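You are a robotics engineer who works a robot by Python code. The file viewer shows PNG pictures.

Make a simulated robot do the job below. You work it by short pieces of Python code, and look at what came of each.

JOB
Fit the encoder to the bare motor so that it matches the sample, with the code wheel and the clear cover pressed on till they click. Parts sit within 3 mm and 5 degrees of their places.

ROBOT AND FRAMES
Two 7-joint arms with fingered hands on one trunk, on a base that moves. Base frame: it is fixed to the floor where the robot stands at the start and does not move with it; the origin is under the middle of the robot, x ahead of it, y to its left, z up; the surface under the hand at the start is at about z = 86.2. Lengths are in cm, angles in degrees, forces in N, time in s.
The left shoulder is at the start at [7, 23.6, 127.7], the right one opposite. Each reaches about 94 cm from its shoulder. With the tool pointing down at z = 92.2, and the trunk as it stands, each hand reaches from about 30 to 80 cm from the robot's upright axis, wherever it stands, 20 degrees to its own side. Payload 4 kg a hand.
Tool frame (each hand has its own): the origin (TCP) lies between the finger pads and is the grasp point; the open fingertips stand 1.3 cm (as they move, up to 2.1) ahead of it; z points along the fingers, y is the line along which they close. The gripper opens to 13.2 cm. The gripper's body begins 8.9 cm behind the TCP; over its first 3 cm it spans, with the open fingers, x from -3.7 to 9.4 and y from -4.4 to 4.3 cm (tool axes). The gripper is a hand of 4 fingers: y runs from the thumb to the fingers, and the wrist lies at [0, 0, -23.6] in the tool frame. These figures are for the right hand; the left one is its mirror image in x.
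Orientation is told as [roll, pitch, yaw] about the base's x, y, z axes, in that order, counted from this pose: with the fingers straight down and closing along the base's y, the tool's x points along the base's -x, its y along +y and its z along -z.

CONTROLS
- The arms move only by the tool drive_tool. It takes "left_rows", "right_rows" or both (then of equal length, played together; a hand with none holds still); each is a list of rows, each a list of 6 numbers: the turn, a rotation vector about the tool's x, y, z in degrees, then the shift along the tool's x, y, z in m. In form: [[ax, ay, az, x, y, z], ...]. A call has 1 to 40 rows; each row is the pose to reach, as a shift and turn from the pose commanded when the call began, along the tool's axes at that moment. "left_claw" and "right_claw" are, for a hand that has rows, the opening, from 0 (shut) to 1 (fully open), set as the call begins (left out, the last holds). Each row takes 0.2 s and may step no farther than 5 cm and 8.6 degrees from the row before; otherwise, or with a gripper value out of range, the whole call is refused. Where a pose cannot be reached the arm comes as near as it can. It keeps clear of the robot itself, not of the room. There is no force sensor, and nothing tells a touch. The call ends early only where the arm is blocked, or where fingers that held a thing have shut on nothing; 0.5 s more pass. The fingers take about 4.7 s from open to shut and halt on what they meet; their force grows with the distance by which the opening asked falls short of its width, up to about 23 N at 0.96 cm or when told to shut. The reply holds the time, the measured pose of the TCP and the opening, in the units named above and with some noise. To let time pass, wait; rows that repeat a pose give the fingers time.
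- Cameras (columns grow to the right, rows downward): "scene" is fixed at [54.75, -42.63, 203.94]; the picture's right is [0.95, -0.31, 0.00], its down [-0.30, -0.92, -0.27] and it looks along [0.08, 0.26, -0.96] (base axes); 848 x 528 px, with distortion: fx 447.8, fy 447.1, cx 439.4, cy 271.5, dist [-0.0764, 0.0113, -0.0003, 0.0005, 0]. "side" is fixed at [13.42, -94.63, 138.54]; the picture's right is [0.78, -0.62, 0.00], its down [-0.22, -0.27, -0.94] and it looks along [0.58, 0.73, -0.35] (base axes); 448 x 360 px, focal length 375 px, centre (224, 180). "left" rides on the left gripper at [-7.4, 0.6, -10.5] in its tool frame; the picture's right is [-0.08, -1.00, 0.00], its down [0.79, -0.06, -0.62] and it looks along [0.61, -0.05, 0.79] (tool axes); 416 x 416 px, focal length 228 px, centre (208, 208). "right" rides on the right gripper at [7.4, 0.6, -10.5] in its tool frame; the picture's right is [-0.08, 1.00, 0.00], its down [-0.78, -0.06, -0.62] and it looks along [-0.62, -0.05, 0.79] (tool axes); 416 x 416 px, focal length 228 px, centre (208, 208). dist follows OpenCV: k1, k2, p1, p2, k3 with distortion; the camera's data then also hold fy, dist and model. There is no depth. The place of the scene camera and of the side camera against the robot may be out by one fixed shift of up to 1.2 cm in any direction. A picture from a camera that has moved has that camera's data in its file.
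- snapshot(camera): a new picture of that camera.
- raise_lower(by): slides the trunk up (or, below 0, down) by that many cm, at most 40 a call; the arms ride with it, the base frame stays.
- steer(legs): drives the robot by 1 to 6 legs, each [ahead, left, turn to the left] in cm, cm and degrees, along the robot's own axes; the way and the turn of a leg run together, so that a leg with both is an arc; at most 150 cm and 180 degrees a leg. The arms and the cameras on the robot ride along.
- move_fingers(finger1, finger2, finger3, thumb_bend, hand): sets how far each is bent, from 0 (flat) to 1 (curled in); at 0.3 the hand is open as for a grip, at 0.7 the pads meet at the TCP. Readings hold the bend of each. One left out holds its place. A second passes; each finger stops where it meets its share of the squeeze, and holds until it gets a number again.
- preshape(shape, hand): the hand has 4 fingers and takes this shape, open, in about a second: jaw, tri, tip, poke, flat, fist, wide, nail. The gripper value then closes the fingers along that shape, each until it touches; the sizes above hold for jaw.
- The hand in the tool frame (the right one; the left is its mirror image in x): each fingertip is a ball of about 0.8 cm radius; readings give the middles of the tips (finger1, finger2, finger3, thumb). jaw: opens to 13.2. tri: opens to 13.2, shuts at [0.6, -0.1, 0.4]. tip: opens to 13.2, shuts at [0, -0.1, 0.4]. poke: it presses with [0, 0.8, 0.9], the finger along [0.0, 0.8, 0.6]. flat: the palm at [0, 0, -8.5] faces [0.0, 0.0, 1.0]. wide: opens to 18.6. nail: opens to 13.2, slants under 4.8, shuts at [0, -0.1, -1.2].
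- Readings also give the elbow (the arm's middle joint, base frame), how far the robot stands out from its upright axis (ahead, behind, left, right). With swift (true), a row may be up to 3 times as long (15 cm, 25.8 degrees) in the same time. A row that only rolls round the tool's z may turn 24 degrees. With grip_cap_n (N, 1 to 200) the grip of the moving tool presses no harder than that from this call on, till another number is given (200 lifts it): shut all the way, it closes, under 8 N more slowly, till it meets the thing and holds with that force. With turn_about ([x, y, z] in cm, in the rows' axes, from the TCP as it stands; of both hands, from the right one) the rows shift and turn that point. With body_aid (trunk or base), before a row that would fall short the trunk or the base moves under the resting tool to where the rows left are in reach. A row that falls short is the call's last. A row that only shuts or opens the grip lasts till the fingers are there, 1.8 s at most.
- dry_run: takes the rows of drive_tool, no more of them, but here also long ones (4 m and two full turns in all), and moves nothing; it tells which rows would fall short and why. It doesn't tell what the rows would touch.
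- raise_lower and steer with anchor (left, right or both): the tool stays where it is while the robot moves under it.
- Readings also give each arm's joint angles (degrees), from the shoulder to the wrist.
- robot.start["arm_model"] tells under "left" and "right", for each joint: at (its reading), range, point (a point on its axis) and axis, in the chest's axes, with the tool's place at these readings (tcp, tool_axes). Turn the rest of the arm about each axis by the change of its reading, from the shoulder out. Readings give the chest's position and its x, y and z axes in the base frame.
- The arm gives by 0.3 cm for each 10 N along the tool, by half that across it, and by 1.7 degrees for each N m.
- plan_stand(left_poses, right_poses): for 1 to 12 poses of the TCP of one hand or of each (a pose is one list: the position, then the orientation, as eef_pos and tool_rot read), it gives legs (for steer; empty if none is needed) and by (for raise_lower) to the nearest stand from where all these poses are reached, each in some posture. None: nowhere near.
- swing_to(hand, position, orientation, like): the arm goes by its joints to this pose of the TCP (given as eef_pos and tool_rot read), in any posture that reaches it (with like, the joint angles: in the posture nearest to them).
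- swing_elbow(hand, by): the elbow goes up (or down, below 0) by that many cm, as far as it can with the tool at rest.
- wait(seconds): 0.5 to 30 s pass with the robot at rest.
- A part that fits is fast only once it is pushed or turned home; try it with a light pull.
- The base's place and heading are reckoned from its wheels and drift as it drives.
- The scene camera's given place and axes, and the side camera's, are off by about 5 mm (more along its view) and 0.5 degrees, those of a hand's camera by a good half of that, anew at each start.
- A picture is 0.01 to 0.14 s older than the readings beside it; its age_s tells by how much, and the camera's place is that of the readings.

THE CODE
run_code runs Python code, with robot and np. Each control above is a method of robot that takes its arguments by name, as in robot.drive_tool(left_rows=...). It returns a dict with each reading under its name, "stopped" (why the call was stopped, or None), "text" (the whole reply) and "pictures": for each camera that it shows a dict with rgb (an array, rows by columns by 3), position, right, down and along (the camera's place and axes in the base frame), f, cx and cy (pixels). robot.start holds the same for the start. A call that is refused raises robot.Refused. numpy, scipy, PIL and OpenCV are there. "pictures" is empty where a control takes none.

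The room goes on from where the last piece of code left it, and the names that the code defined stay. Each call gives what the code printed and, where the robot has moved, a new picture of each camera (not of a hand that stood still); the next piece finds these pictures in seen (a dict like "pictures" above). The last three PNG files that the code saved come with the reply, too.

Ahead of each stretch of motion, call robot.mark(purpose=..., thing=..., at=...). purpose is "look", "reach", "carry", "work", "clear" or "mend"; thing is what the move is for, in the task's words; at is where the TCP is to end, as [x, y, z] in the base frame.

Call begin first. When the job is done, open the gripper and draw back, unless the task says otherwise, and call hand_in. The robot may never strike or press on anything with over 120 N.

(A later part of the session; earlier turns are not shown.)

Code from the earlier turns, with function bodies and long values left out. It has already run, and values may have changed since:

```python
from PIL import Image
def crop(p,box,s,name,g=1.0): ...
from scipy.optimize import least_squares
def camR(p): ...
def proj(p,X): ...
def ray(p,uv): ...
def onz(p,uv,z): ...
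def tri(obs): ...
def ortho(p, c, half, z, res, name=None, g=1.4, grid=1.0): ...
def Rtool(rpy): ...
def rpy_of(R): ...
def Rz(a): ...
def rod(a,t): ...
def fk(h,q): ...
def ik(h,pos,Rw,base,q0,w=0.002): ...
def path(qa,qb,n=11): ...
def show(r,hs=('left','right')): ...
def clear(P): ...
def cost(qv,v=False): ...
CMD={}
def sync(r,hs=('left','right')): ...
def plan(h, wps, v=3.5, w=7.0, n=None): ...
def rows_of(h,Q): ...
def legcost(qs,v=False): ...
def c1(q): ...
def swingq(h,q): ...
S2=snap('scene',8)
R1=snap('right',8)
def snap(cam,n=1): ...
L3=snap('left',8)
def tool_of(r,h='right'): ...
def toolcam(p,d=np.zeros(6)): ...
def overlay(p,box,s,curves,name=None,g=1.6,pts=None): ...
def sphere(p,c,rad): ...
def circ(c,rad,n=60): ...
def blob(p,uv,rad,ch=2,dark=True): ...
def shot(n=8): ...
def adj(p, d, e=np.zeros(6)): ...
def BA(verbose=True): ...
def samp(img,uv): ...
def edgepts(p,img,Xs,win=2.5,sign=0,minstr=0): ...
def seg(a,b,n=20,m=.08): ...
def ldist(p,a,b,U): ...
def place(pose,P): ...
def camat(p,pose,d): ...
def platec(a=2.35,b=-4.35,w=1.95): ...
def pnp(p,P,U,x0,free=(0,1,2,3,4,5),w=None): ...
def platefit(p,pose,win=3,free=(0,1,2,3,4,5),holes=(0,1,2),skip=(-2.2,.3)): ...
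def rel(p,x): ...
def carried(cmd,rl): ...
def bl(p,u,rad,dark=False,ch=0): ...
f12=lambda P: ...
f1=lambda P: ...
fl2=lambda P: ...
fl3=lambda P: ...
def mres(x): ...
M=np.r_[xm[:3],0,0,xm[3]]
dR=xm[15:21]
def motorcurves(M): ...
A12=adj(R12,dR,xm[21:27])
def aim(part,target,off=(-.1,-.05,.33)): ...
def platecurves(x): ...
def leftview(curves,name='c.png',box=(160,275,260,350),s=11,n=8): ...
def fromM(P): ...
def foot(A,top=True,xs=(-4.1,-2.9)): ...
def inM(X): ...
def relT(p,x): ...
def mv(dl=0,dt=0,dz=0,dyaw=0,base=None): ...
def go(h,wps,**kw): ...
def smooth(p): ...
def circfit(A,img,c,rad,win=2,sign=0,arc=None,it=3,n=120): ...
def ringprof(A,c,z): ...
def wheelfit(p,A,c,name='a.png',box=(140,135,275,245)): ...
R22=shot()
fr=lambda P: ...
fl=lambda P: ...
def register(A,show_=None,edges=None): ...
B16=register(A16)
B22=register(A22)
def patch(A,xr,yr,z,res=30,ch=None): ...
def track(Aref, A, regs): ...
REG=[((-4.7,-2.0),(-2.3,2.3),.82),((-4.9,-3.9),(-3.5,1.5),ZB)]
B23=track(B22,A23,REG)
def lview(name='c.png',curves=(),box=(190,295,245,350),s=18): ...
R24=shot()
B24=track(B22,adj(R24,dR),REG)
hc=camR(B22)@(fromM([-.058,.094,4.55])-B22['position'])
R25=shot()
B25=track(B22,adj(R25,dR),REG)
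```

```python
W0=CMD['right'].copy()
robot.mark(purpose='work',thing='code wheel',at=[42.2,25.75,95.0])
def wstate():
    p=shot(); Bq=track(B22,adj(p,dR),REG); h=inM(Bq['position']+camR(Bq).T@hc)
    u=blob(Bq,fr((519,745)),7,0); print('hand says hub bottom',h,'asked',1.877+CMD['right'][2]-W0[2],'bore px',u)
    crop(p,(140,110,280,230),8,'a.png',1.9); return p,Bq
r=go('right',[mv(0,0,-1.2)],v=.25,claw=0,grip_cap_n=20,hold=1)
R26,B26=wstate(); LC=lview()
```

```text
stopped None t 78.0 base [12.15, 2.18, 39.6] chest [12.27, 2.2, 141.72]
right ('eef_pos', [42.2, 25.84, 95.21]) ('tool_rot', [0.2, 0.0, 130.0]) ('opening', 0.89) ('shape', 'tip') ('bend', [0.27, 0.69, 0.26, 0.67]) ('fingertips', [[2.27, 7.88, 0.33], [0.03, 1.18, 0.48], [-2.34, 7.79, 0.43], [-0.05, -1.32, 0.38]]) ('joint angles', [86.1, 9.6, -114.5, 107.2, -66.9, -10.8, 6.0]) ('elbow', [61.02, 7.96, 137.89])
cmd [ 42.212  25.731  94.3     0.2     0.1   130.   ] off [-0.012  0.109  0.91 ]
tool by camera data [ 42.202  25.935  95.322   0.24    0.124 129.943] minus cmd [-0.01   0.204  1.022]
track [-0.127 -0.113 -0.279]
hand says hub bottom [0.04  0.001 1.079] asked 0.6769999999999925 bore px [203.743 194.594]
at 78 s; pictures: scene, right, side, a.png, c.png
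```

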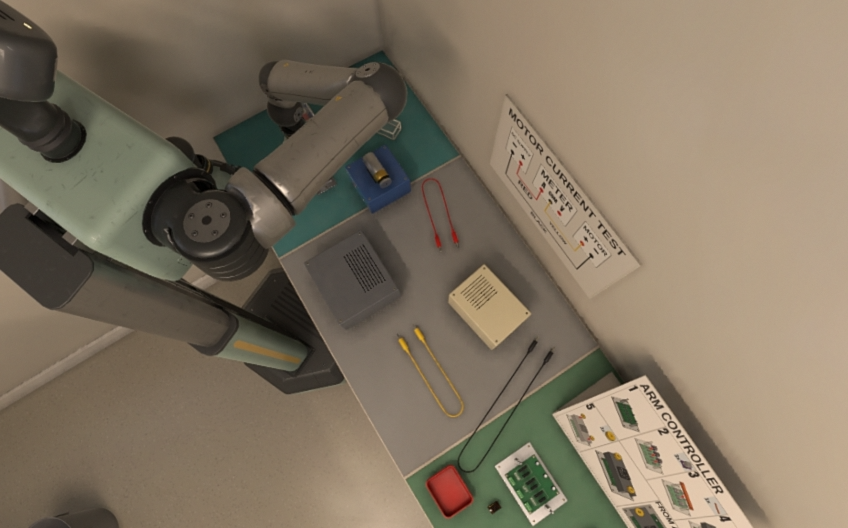

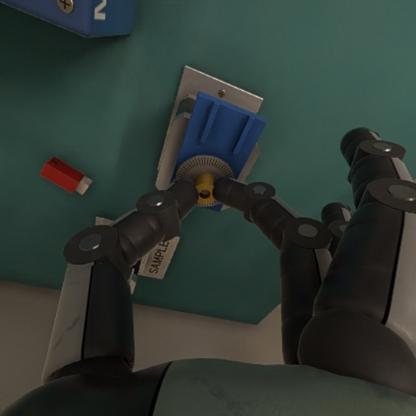

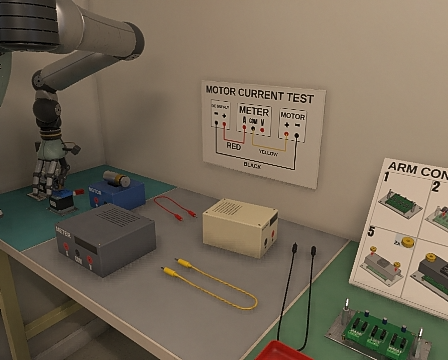

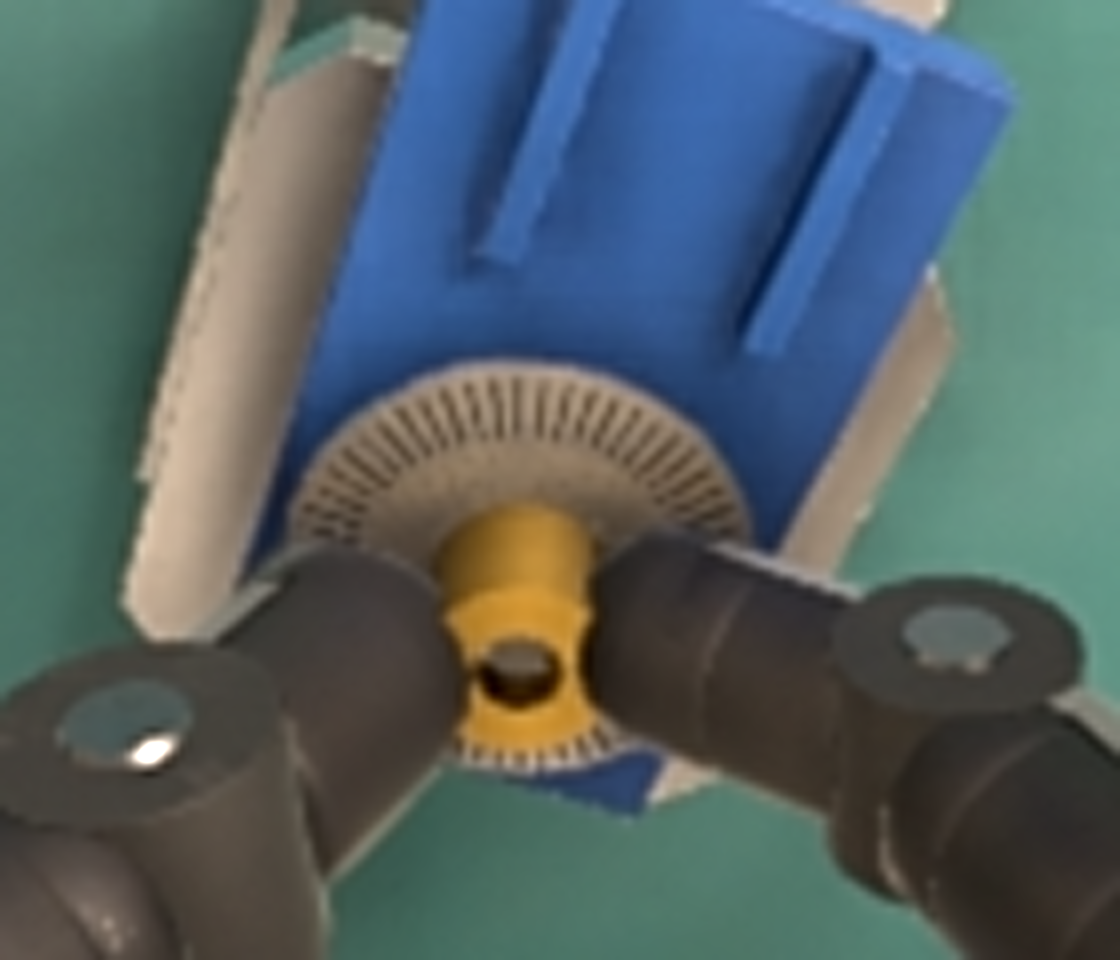

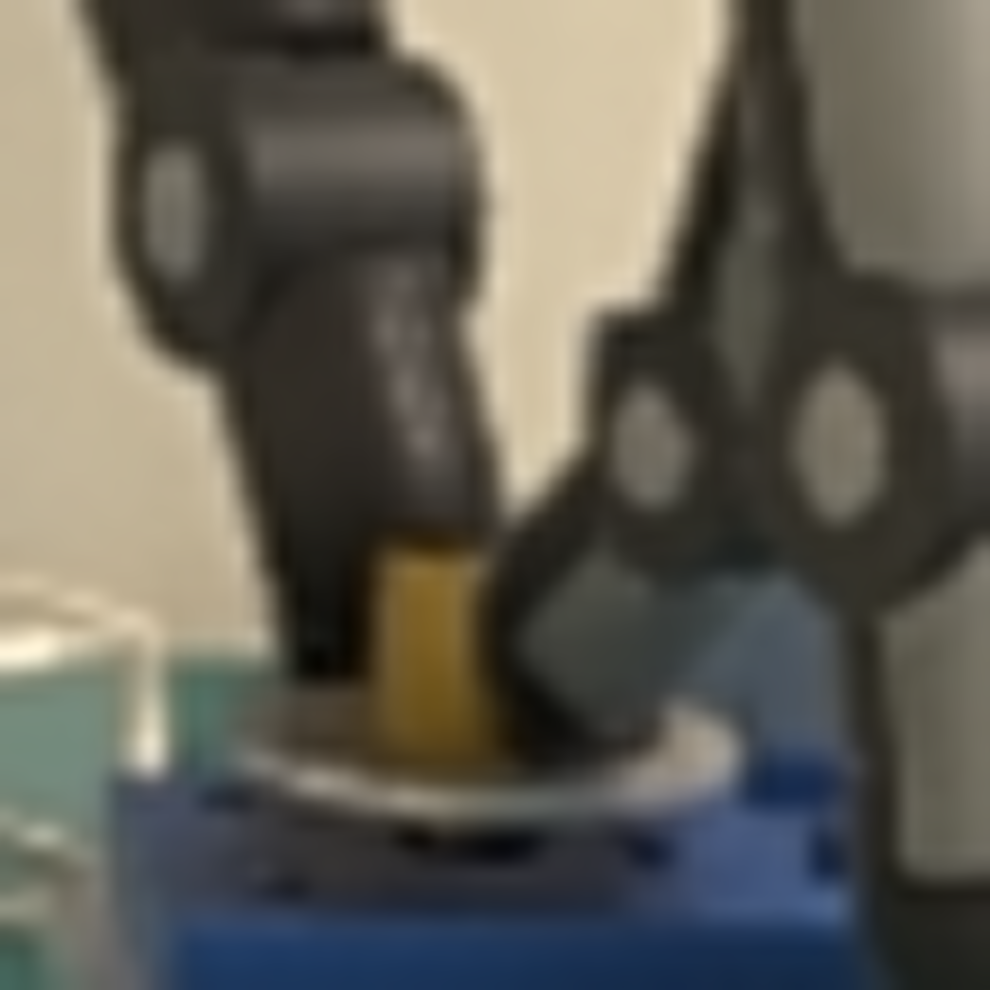

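```python
r=go('right',[mv(0,0,-.5)],v=.25,hold=1)
R27,B27=wstate(); LD=lview()
```

```text
stopped None t 79.2 base [12.15, 2.18, 39.6] chest [12.14, 2.11, 141.73]
right ('eef_pos', [42.21, 25.85, 95.19]) ('tool_rot', [0.1, 0.1, 130.0]) ('opening', 0.97) ('shape', 'tip') ('bend', [0.27, 0.69, 0.26, 0.67]) ('fingertips', [[2.27, 7.88, 0.33], [0.03, 1.18, 0.48], [-2.34, 7.79, 0.43], [-0.05, -1.32, 0.38]]) ('joint angles', [86.0, 9.5, -114.5, 107.0, -66.9, -10.8, 5.9]) ('elbow', [61.21, 8.26, 138.26])
cmd [ 42.212  25.731  93.8     0.2     0.1   130.   ] off [-0.002  0.119  1.39 ]
tool by camera data [ 42.199  25.943  95.299   0.152   0.151 129.93 ] minus cmd [-0.013  0.212  1.499]
track [-0.118 -0.108 -0.291]
hand says hub bottom [ 0.052 -0.011  1.045] asked 0.1769999999999925 bore px [203.775 194.872]
at 79 s; pictures: scene, side, a.png, c.png
```

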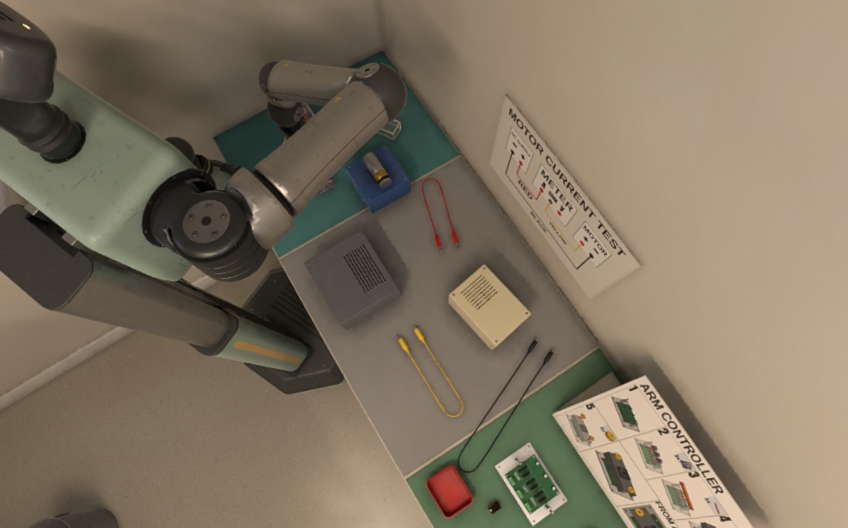

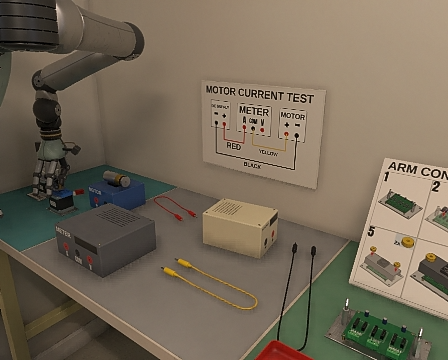

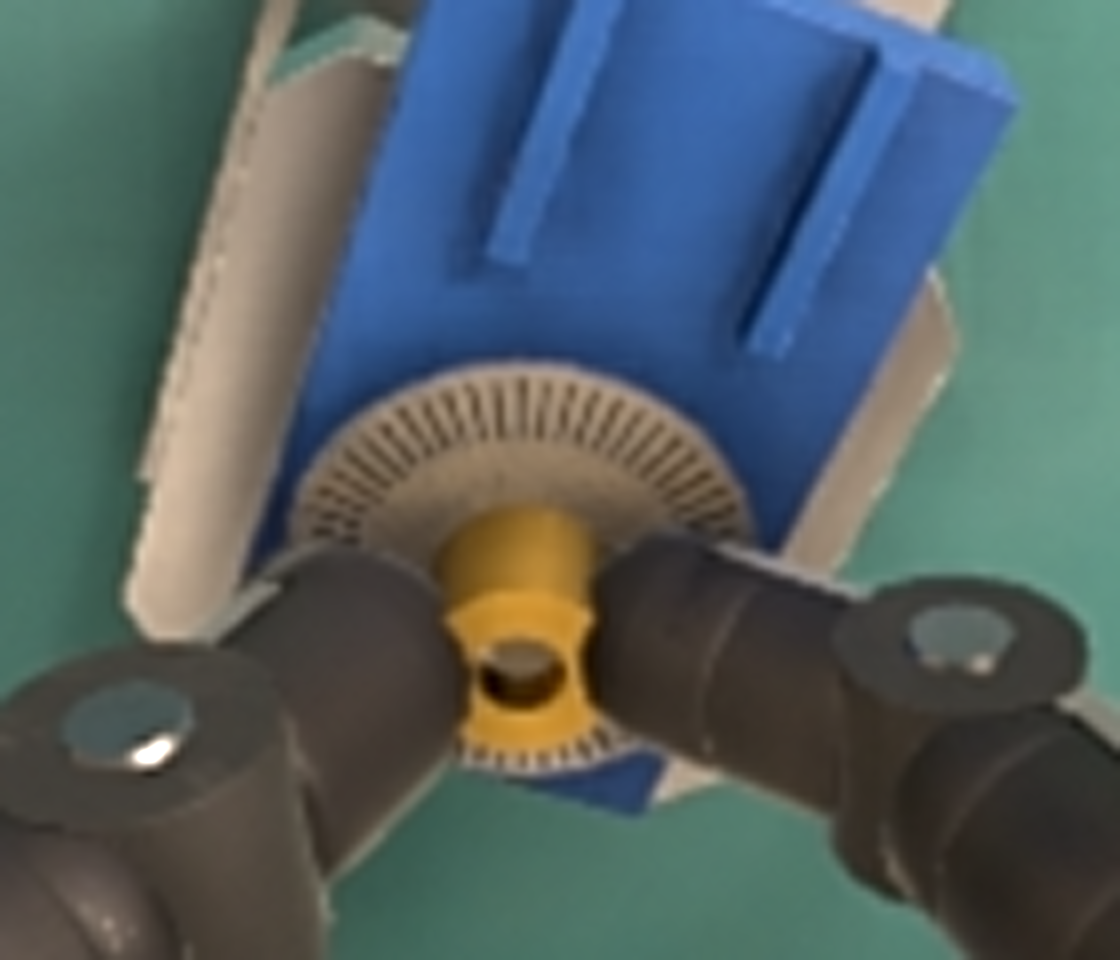

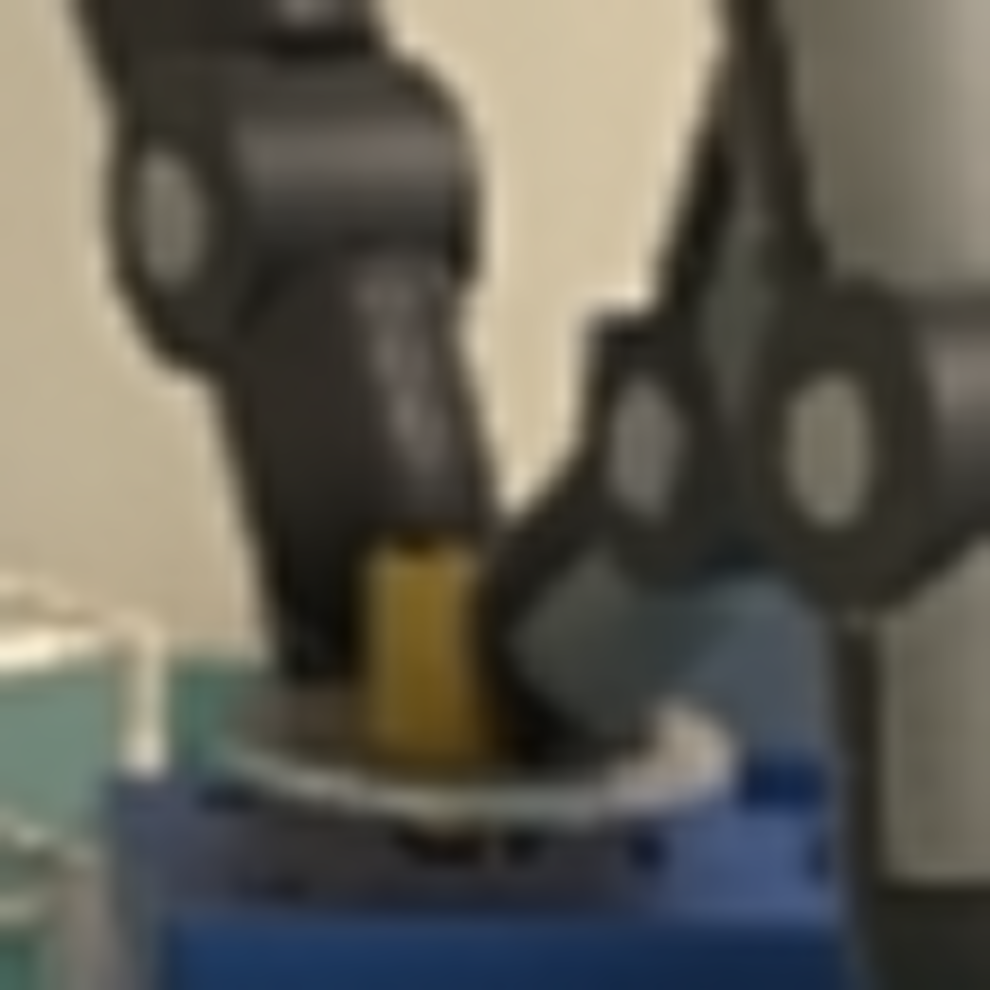

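```python
r=go('right',[mv(0,0,1.17)],v=.4,hold=1)
R28,B28=wstate(); LE=lview()
```

```text
stopped None t 80.5 base [12.15, 2.19, 39.6] chest [12.2, 2.33, 141.64]
right ('eef_pos', [42.15, 25.8, 95.33]) ('tool_rot', [0.4, 0.2, 129.9]) ('opening', 0.9) ('shape', 'tip') ('bend', [0.27, 0.68, 0.26, 0.67]) ('fingertips', [[2.27, 7.88, 0.33], [0.03, 1.18, 0.48], [-2.34, 7.79, 0.43], [-0.05, -1.32, 0.38]]) ('joint angles', [86.2, 9.7, -114.3, 107.5, -67.2, -10.7, 6.2]) ('elbow', [61.07, 8.22, 138.02])
cmd [ 42.212  25.731  94.97    0.2     0.1   130.   ] off [-0.062  0.069  0.36 ]
tool by camera data [ 42.199  25.783  95.291   0.259   0.128 129.944] minus cmd [-0.012  0.051  0.321]
track [-0.126  0.031 -0.184]
hand says hub bottom [0.032 0.004 1.143] asked 1.3469999999999942 bore px [204.051 193.655]
at 81 s; pictures: scene, side, a.png, c.png
```

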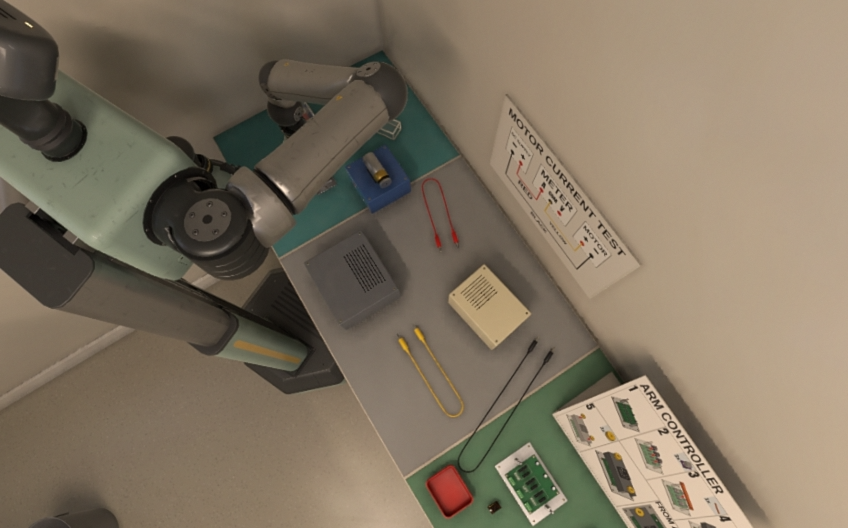

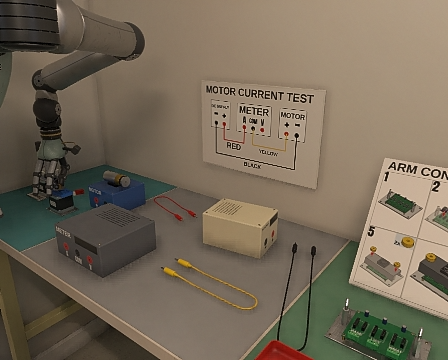

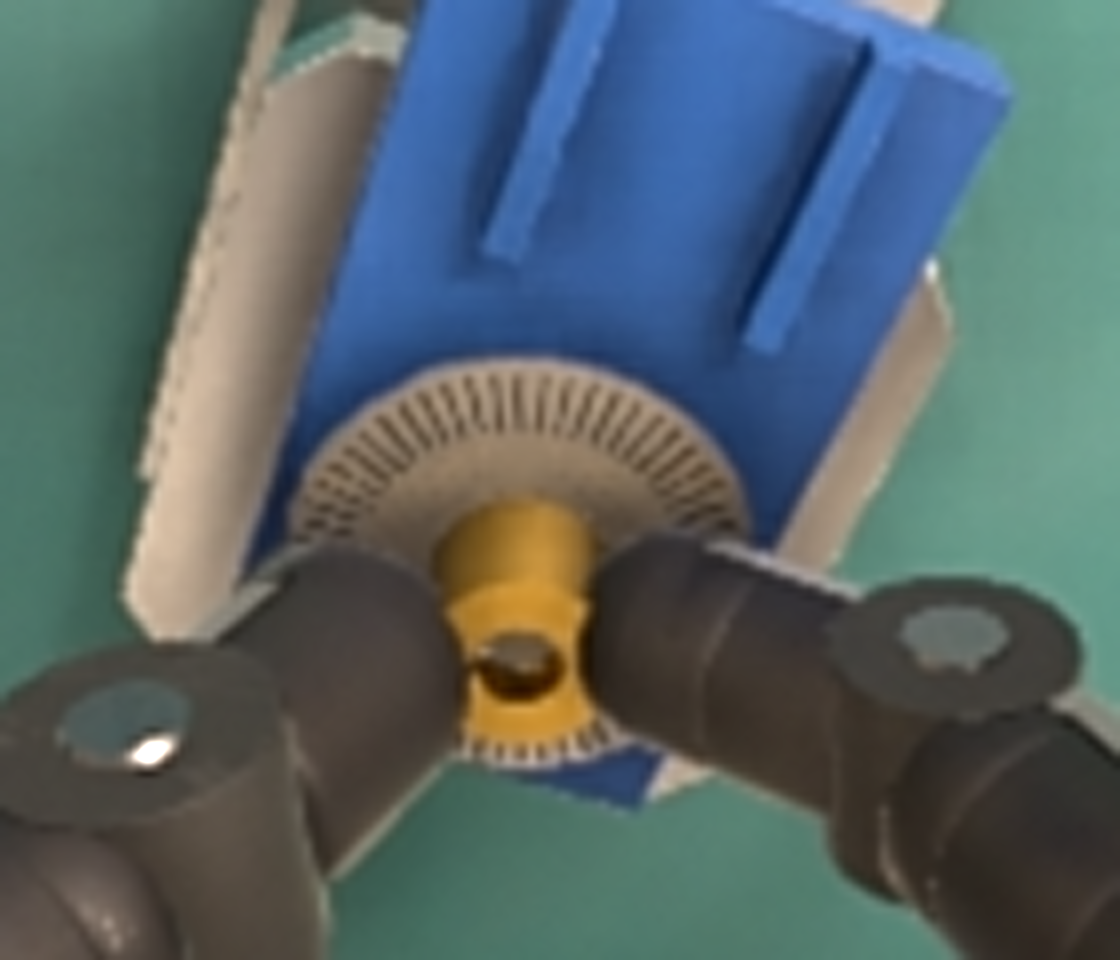

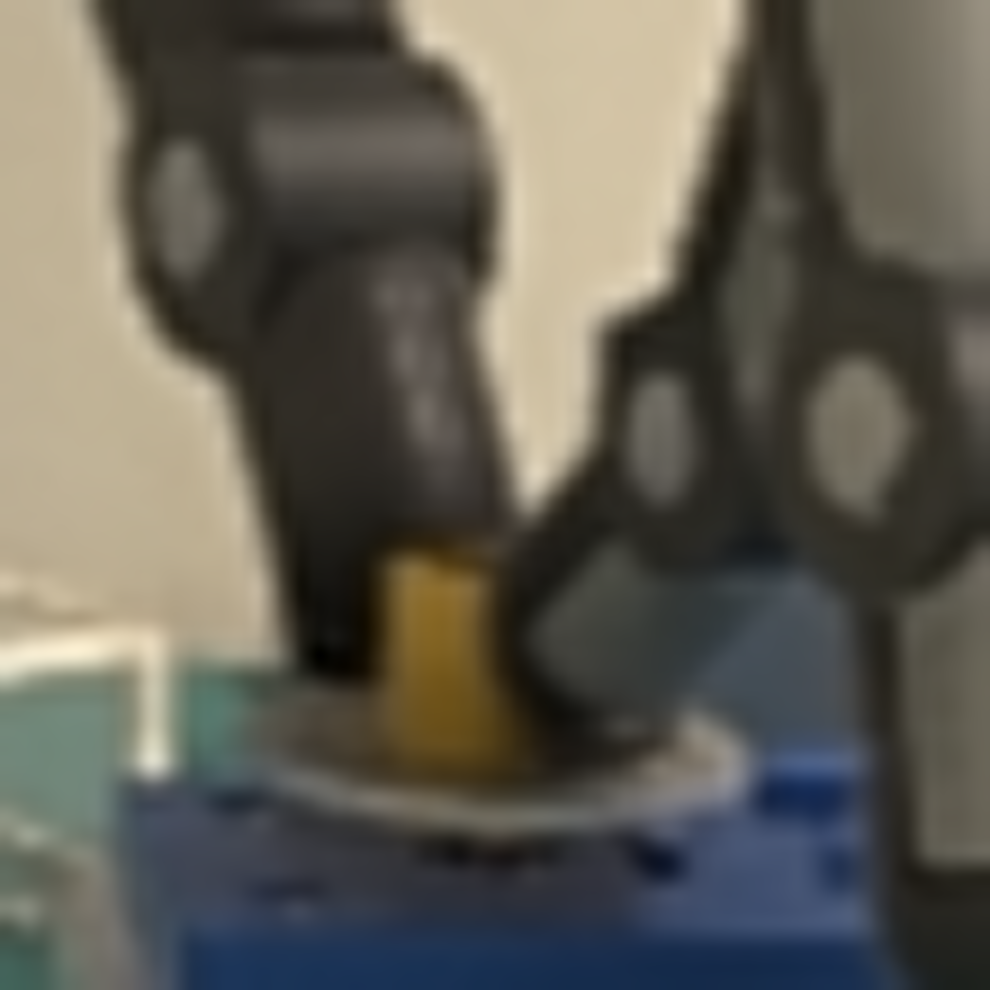

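```python
a=crop(R28,(30,145,105,205),14,'a.png',2.0)
Image.fromarray(crop(L3,(262,268,294,298),24,None,1.8)[::-1,::-1]).save('b.png')
for P in [(835,210),(897,290),(735,435),(670,362)]:
    print(onz(adj(R1,dR),(283+(P[0]-550)/11,85+P[1]/11),87.8))
```

```text
[49.486 35.663 87.8  ]
[49.699 37.394 87.8  ]
[52.663 37.074 87.8  ]
[52.486 35.333 87.8  ]
at 81 s; pictures: a.png, b.png
```

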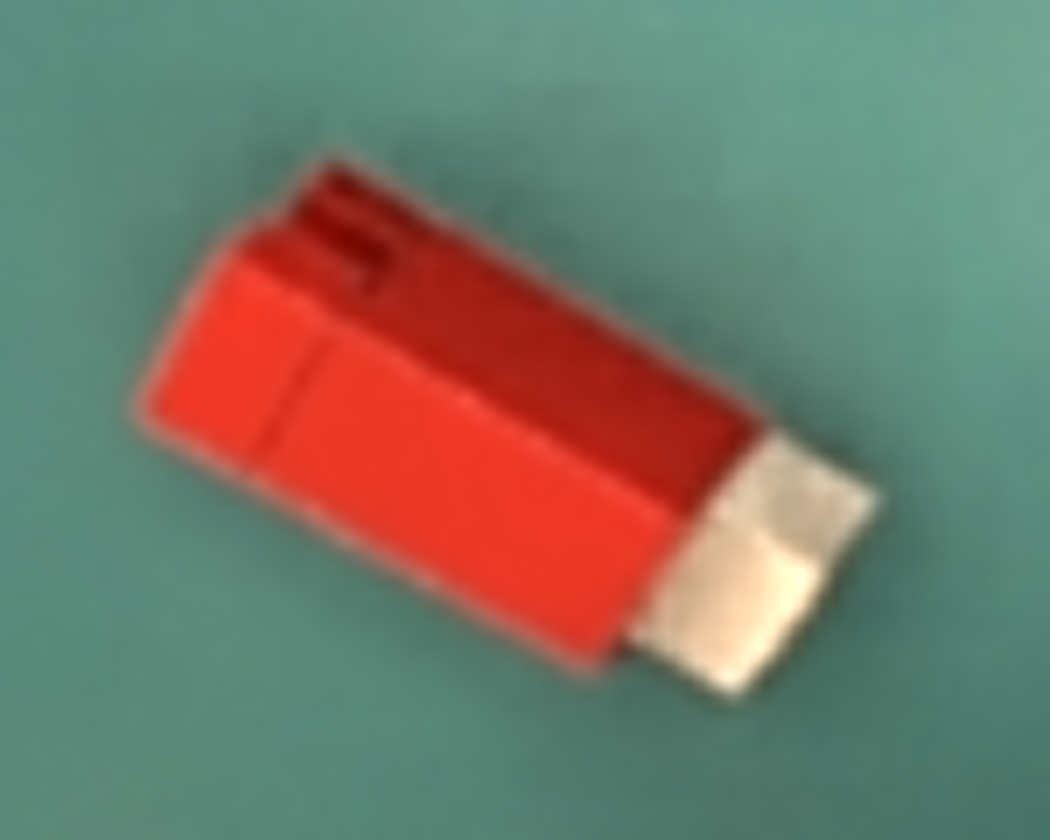

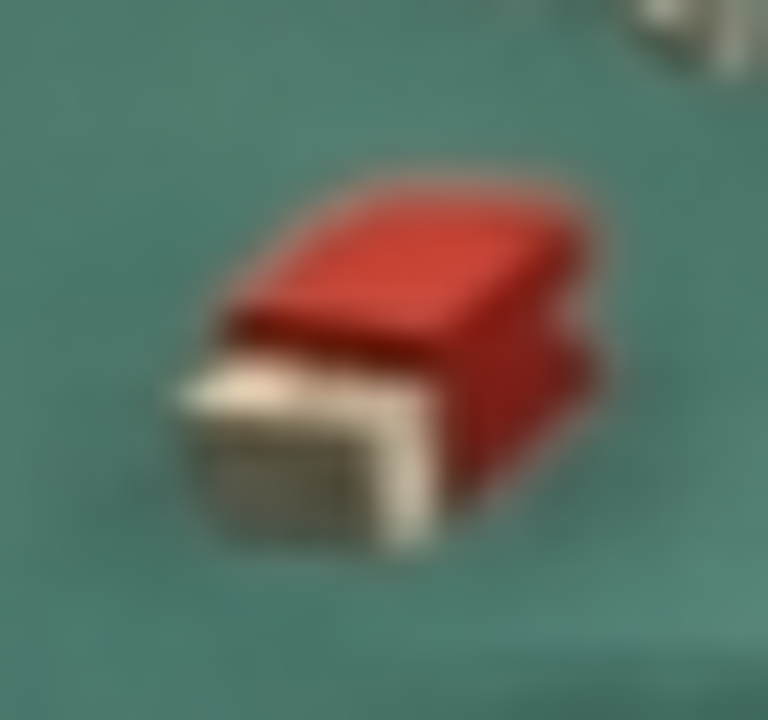

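```python
def box_pts(L,Wd,H): return np.array([[0,-Wd/2,H],[0,Wd/2,H],[-L,Wd/2,H],[-L,-Wd/2,H],[0,-Wd/2,0],[-L,-Wd/2,0]])
U=np.array([30,145])+np.array([(235,250),(132,410),(590,678),(683,518),(333,157),(775,425)])/14
A28=adj(R28,dR)
s=least_squares(lambda x:(proj(A28,place(np.r_[x[:2],86.2,0,0,x[2]],box_pts(*x[3:])))-U).ravel(),[52.6,36.2,-6,3,1.7,1.5]); print(s.x,np.abs(s.fun).max()); xs=s.x
SP=np.r_[xs[:2],86.2,0,0,xs[2]]; gp=place(SP,[-1.75,0,0]); print(gp)
robot.mark(purpose='clear',thing='code wheel',at=[42.2,25.7,99])
r=go('right',[mv(0,0,-.1)],claw=3.1/13.2,hold=3,quiet=True)
robot.mark(purpose='reach',thing='encoder sensor',at=[float(gp[0]),float(gp[1]),87.8])
r=go('right',[mv(0,0,3.5,-3),[47,30,101.5,0,0,70],[gp[0]-.3,gp[1]-.6,100,0,0,xs[2]+8],[gp[0],gp[1],92,0,0,xs[2]]],v=2.8,w=7.5)
R29=shot(); A29=adj(R29,dR)
def senscurves(x,L,Wd,H):
    t=np.array([[0,-Wd/2,0],[0,Wd/2,0],[-L,Wd/2,0],[-L,-Wd/2,0],[0,-Wd/2,0]]); return [place(x,t),place(x,t+[0,0,H])]
overlay(A29,(160,105,260,215),10,senscurves(SP,*xs[3:]),'a.png',1.9)
LF=lview(box=(165,280,250,335),s=13)
```

```text
[52.671 36.348 -7.898  2.987  1.659  1.284] 0.5337717000926432
[50.938 36.588 86.2  ]
cmd [ 42.212  25.731  94.87    0.2     0.1   130.   ] off [-0.032  0.059  0.47 ]
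stopped None t 87.0 base [12.15, 2.19, 39.6] chest [12.18, 2.35, 141.67]
right ('eef_pos', [50.71, 36.84, 92.4]) ('tool_rot', [0.1, -0.1, -7.9]) ('opening', 3.08) ('shape', 'tip') ('bend', [0.0, 0.6, 0.0, 0.61]) ('fingertips', [[2.28, 10.31, -1.28], [-0.04, 2.4, 0.69], [-2.31, 10.3, -1.26], [-0.02, -2.55, 0.45]]) ('joint angles', [81.6, 1.7, -112.0, 72.5, -66.3, -1.7, 119.8]) ('elbow', [57.77, 11.97, 135.37])
cmd [50.938 36.588 92.     0.     0.    -7.898] off [-0.228  0.252  0.4  ]
tool by camera data [50.589 36.776 92.545  0.032  0.025 -7.802] minus cmd [-0.349  0.188  0.545]
at 87 s; pictures: scene, right, side, a.png, c.png
```

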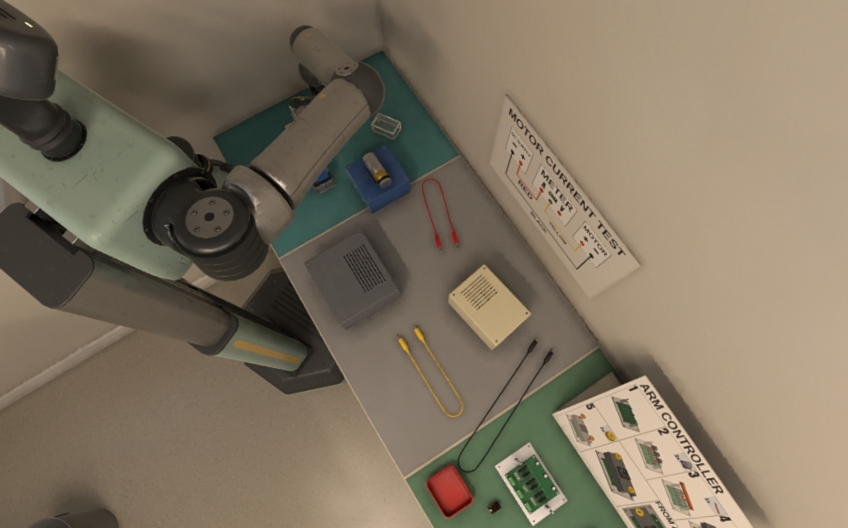

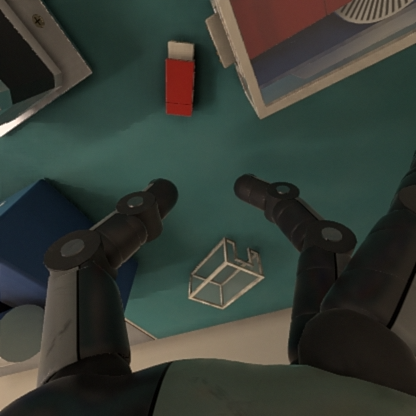

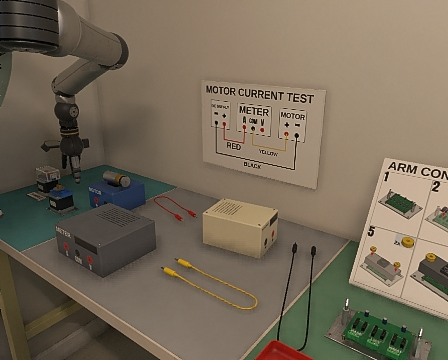

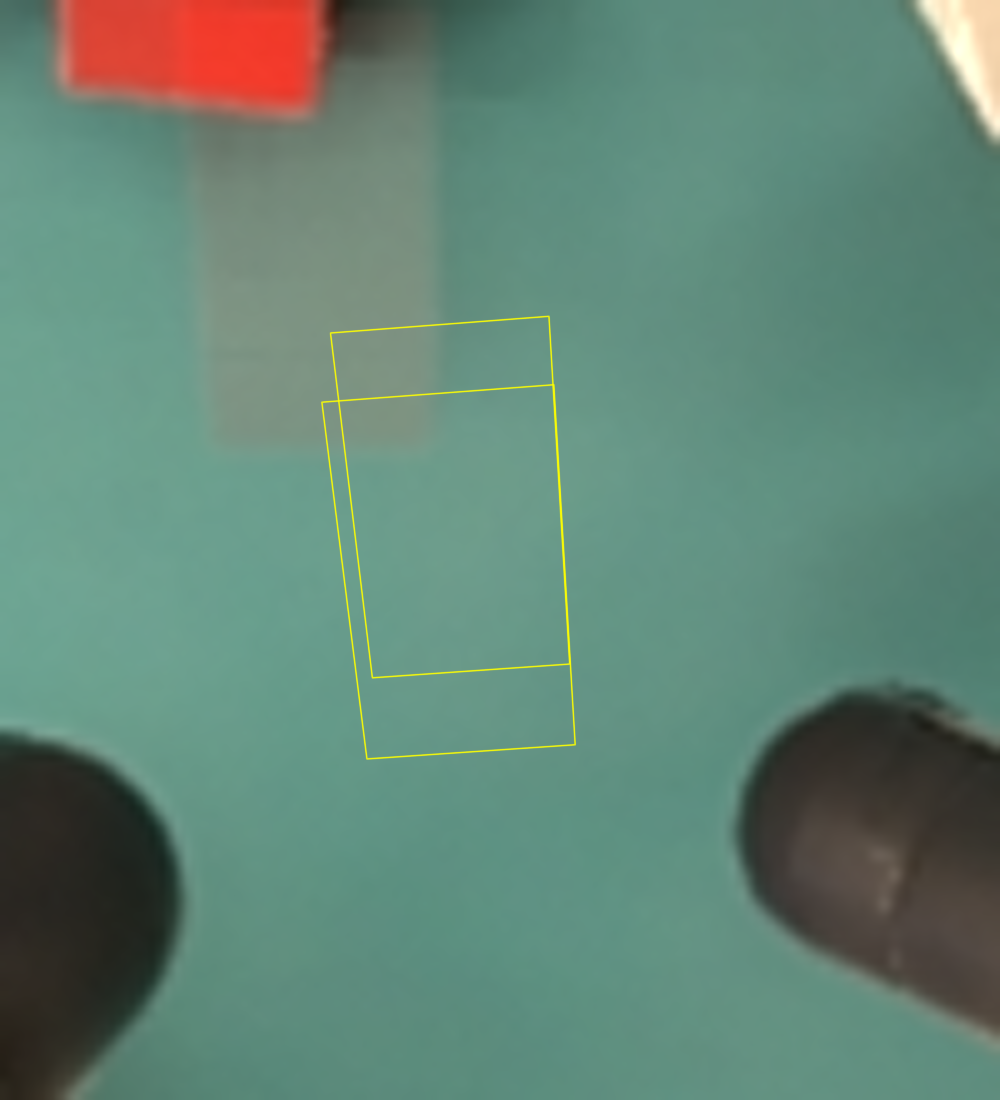

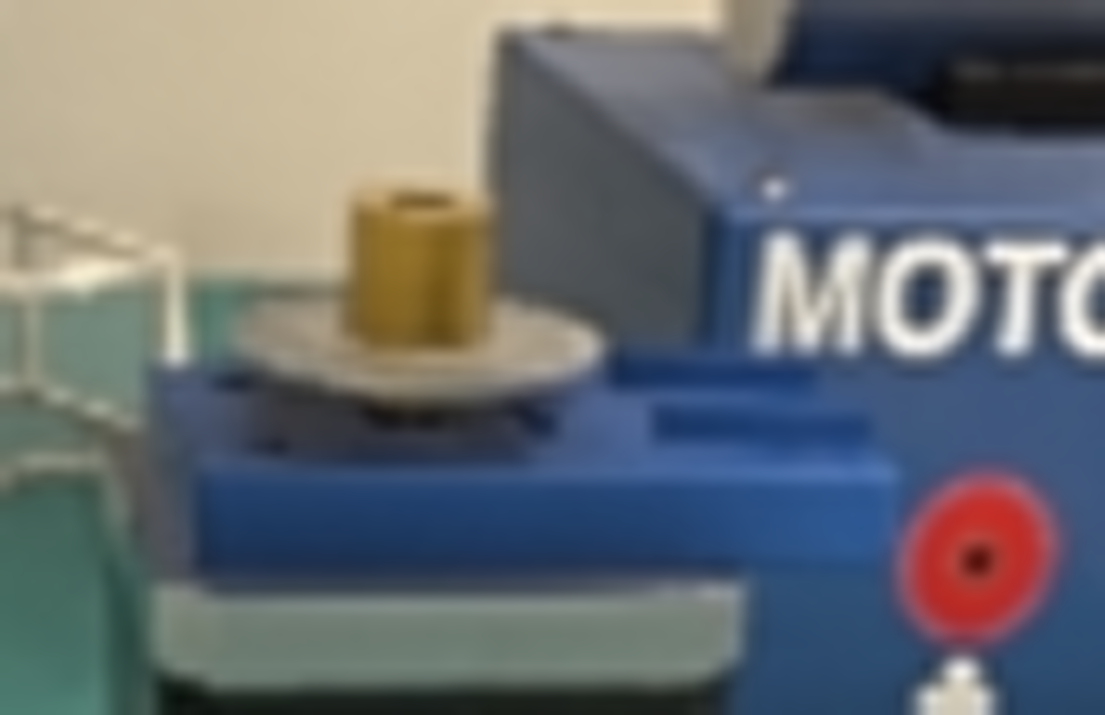

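```python
R30=shot(); A30=adj(R30,dR)
crop(R30,(140,30,230,130),11,'a.png',1.9)
S3=snap('scene',6); a=crop(S2,(270,85,420,205),5,None,1.5); b=crop(S3,(270,85,420,205),5,None,1.5); Image.fromarray(np.hstack([a,b])).save('b.png')
crop(R30,(0,0,416,416),2.8,'c.png',1.8)
```

```text
tool by camera data [50.589 36.775 92.546  0.034  0.026 -7.802] minus cmd [-0.349  0.187  0.546]
at 87 s; pictures: a.png, b.png, c.png
```

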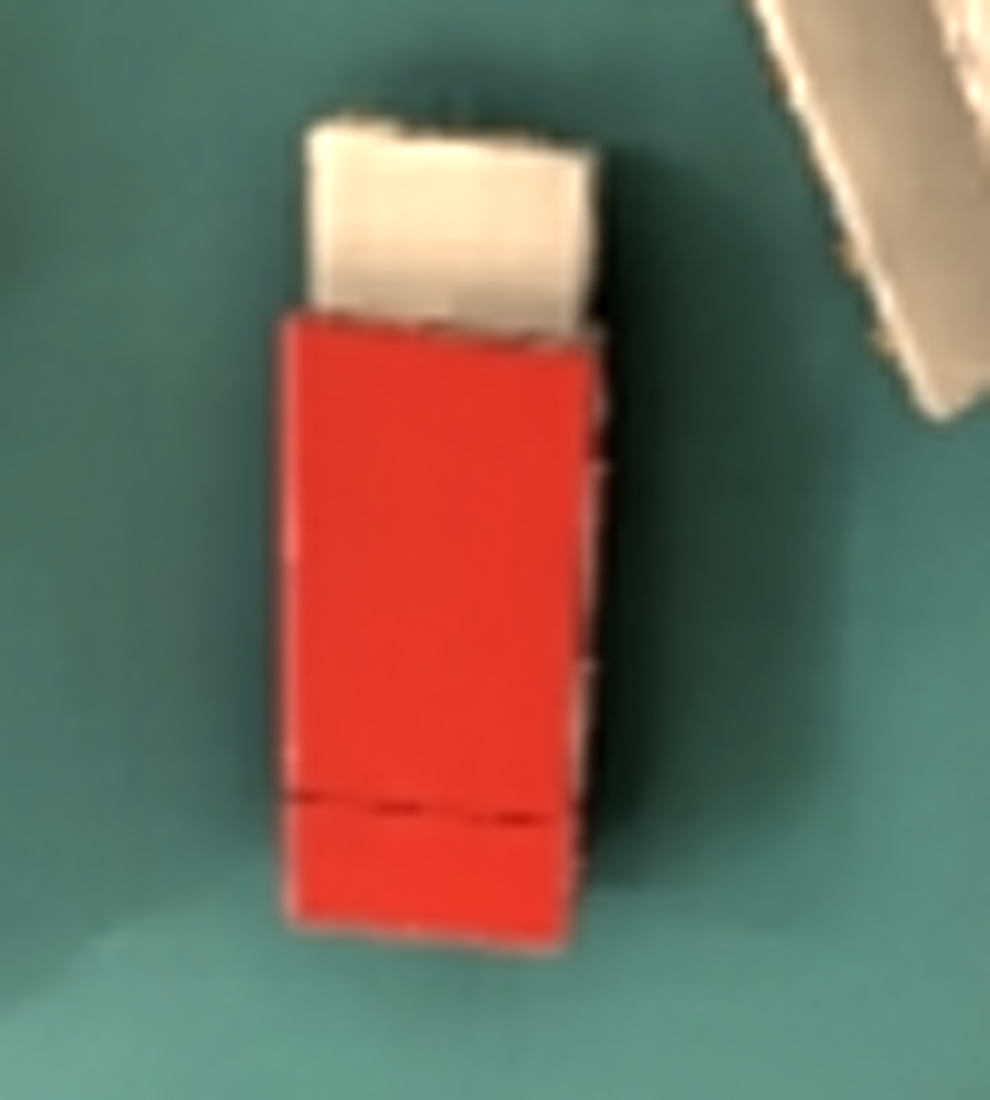

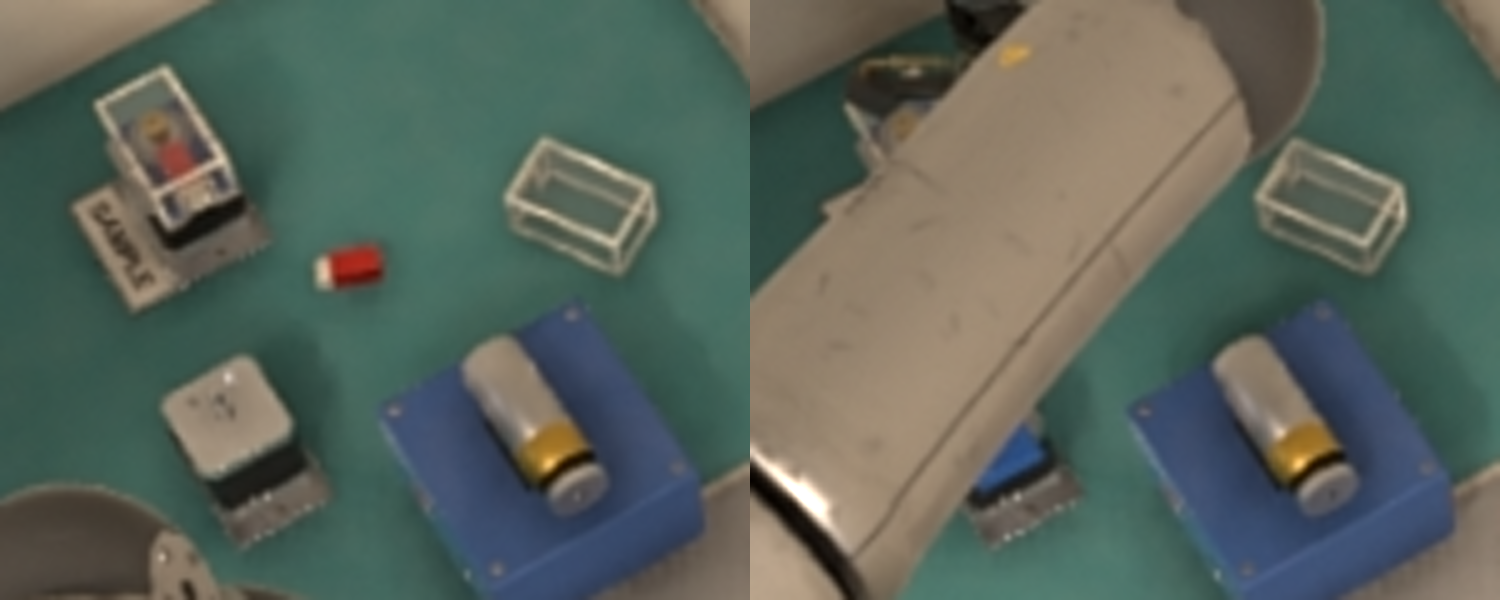

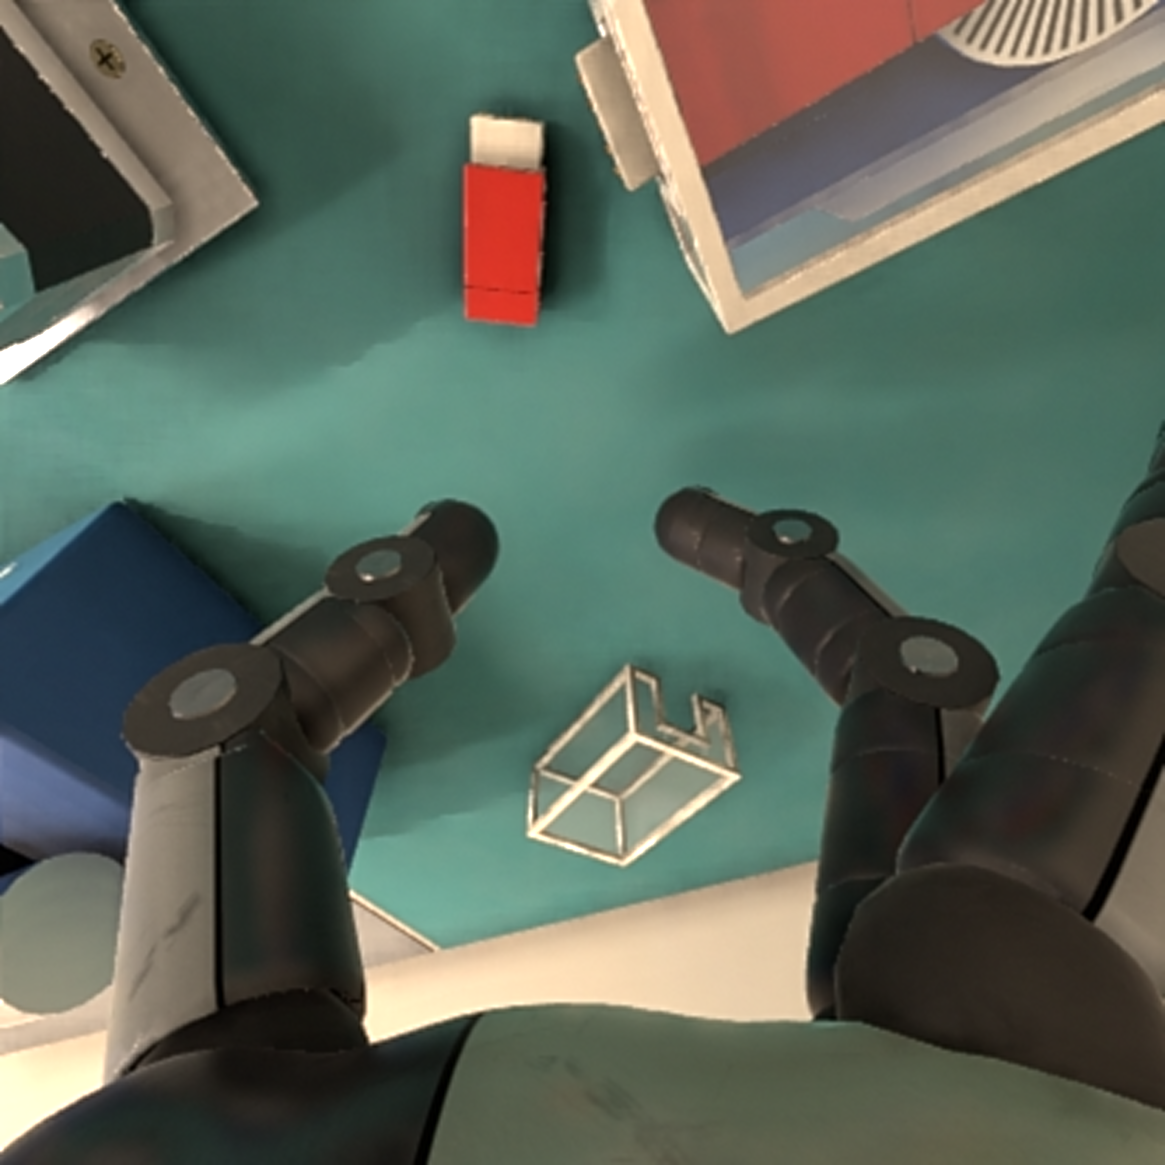

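```python
U=np.array([140,30])+np.array([(288,922),(568,950),(592,347),(282,312)])/11
s=least_squares(lambda x:(proj(A30,place(np.r_[x[:2],86.2,0,0,x[2]],box_pts(x[3],x[4],1.35)[:4]))-U).ravel(),[48,35,-16,3,1.7]); print(s.x,np.abs(s.fun).max()); xs2=s.x
SP=np.r_[xs2[:2],86.2,0,0,xs2[2]]; print('grip point',place(SP,[-1.7,0,0]))
tc=toolcam(R30,dR)
def onx(u,x): d=ray(tc,u); return tc['position']+d*(x-tc['position'][0])/d[0]
for n,u,x in[('f2 dip',(282.5,190),.85),('f2 pip',(332,234),.95),('th ip',(134.5,202),1.0),('th mcp',(72,247),1.1),('f1 dip .27',(380,146),3.15),('f1 pip .27',(400,191),3.25),('f1 pip flat',(409,194),3.25),('f2 dip shut',(260,189),.85),('f2 pip shut',(308,231),.95),('th mcp shut',(89,243),1.1)]: print(n,onx(u,x))
print('sample cover corner',onz(A30,np.array([731,333])/2.8,95.6),'connector',onz(A30,np.array([630,190])/2.8,94.1),onz(A30,np.array([577,55])/2.8,94.1),'motor foot corner',inM(onz(A30,np.array([258,204])/2.8,86.6)))
print(tri([(A30,np.array([731,333])/2.8),(adj(R1,dR),(325+480/11,35+877/11)),(A12,(185+168/14,245+548/14))]))
print(tri([(adj(R1,dR),(325+745/11,35+493/11)),(A12,(185+740/14,245+515/14))]),tri([(adj(R1,dR),(325+892/11,35+1082/11)),(A12,(185+260/14,245+990/14))]))
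```

```text
[ 47.384  35.627 -17.767   3.053   1.629] 0.2511559498497036
grip point [45.765 36.146 86.2  ]
f2 dip [ 0.85   3.816 -1.172]
f2 pip [ 0.95   4.824 -4.382]
th ip [ 1.    -3.443 -1.573]
th mcp [ 1.1   -5.177 -4.434]
f1 dip .27 [ 3.15   7.197 -1.843]
f1 pip .27 [ 3.25   5.906 -5.005]
f1 pip flat [ 3.25   6.046 -5.171]
f2 dip shut [ 0.85   2.758 -0.958]
f2 pip shut [ 0.95   4.014 -4.155]
th mcp shut [ 1.1   -4.562 -4.27 ]
sample cover corner [45.946 39.584 95.6  ] connector [44.53  38.759 94.1  ] [43.178 38.41  94.1  ] motor foot corner [ 4.306 -3.061 -5.583]
(array([45.984, 39.649, 95.704]), [array([2.791, 1.808]), array([-1.204, -0.013]), array([1.261, 0.489])])
(array([41.713, 38.248, 95.764]), [array([-0.144,  0.167]), array([0.187, 0.009])]) (array([44.215, 46.771, 95.706]), [array([-0.093,  0.073]), array([0.098, 0.015])])
at 87 s; pictures: none, as the robot has not moved
```

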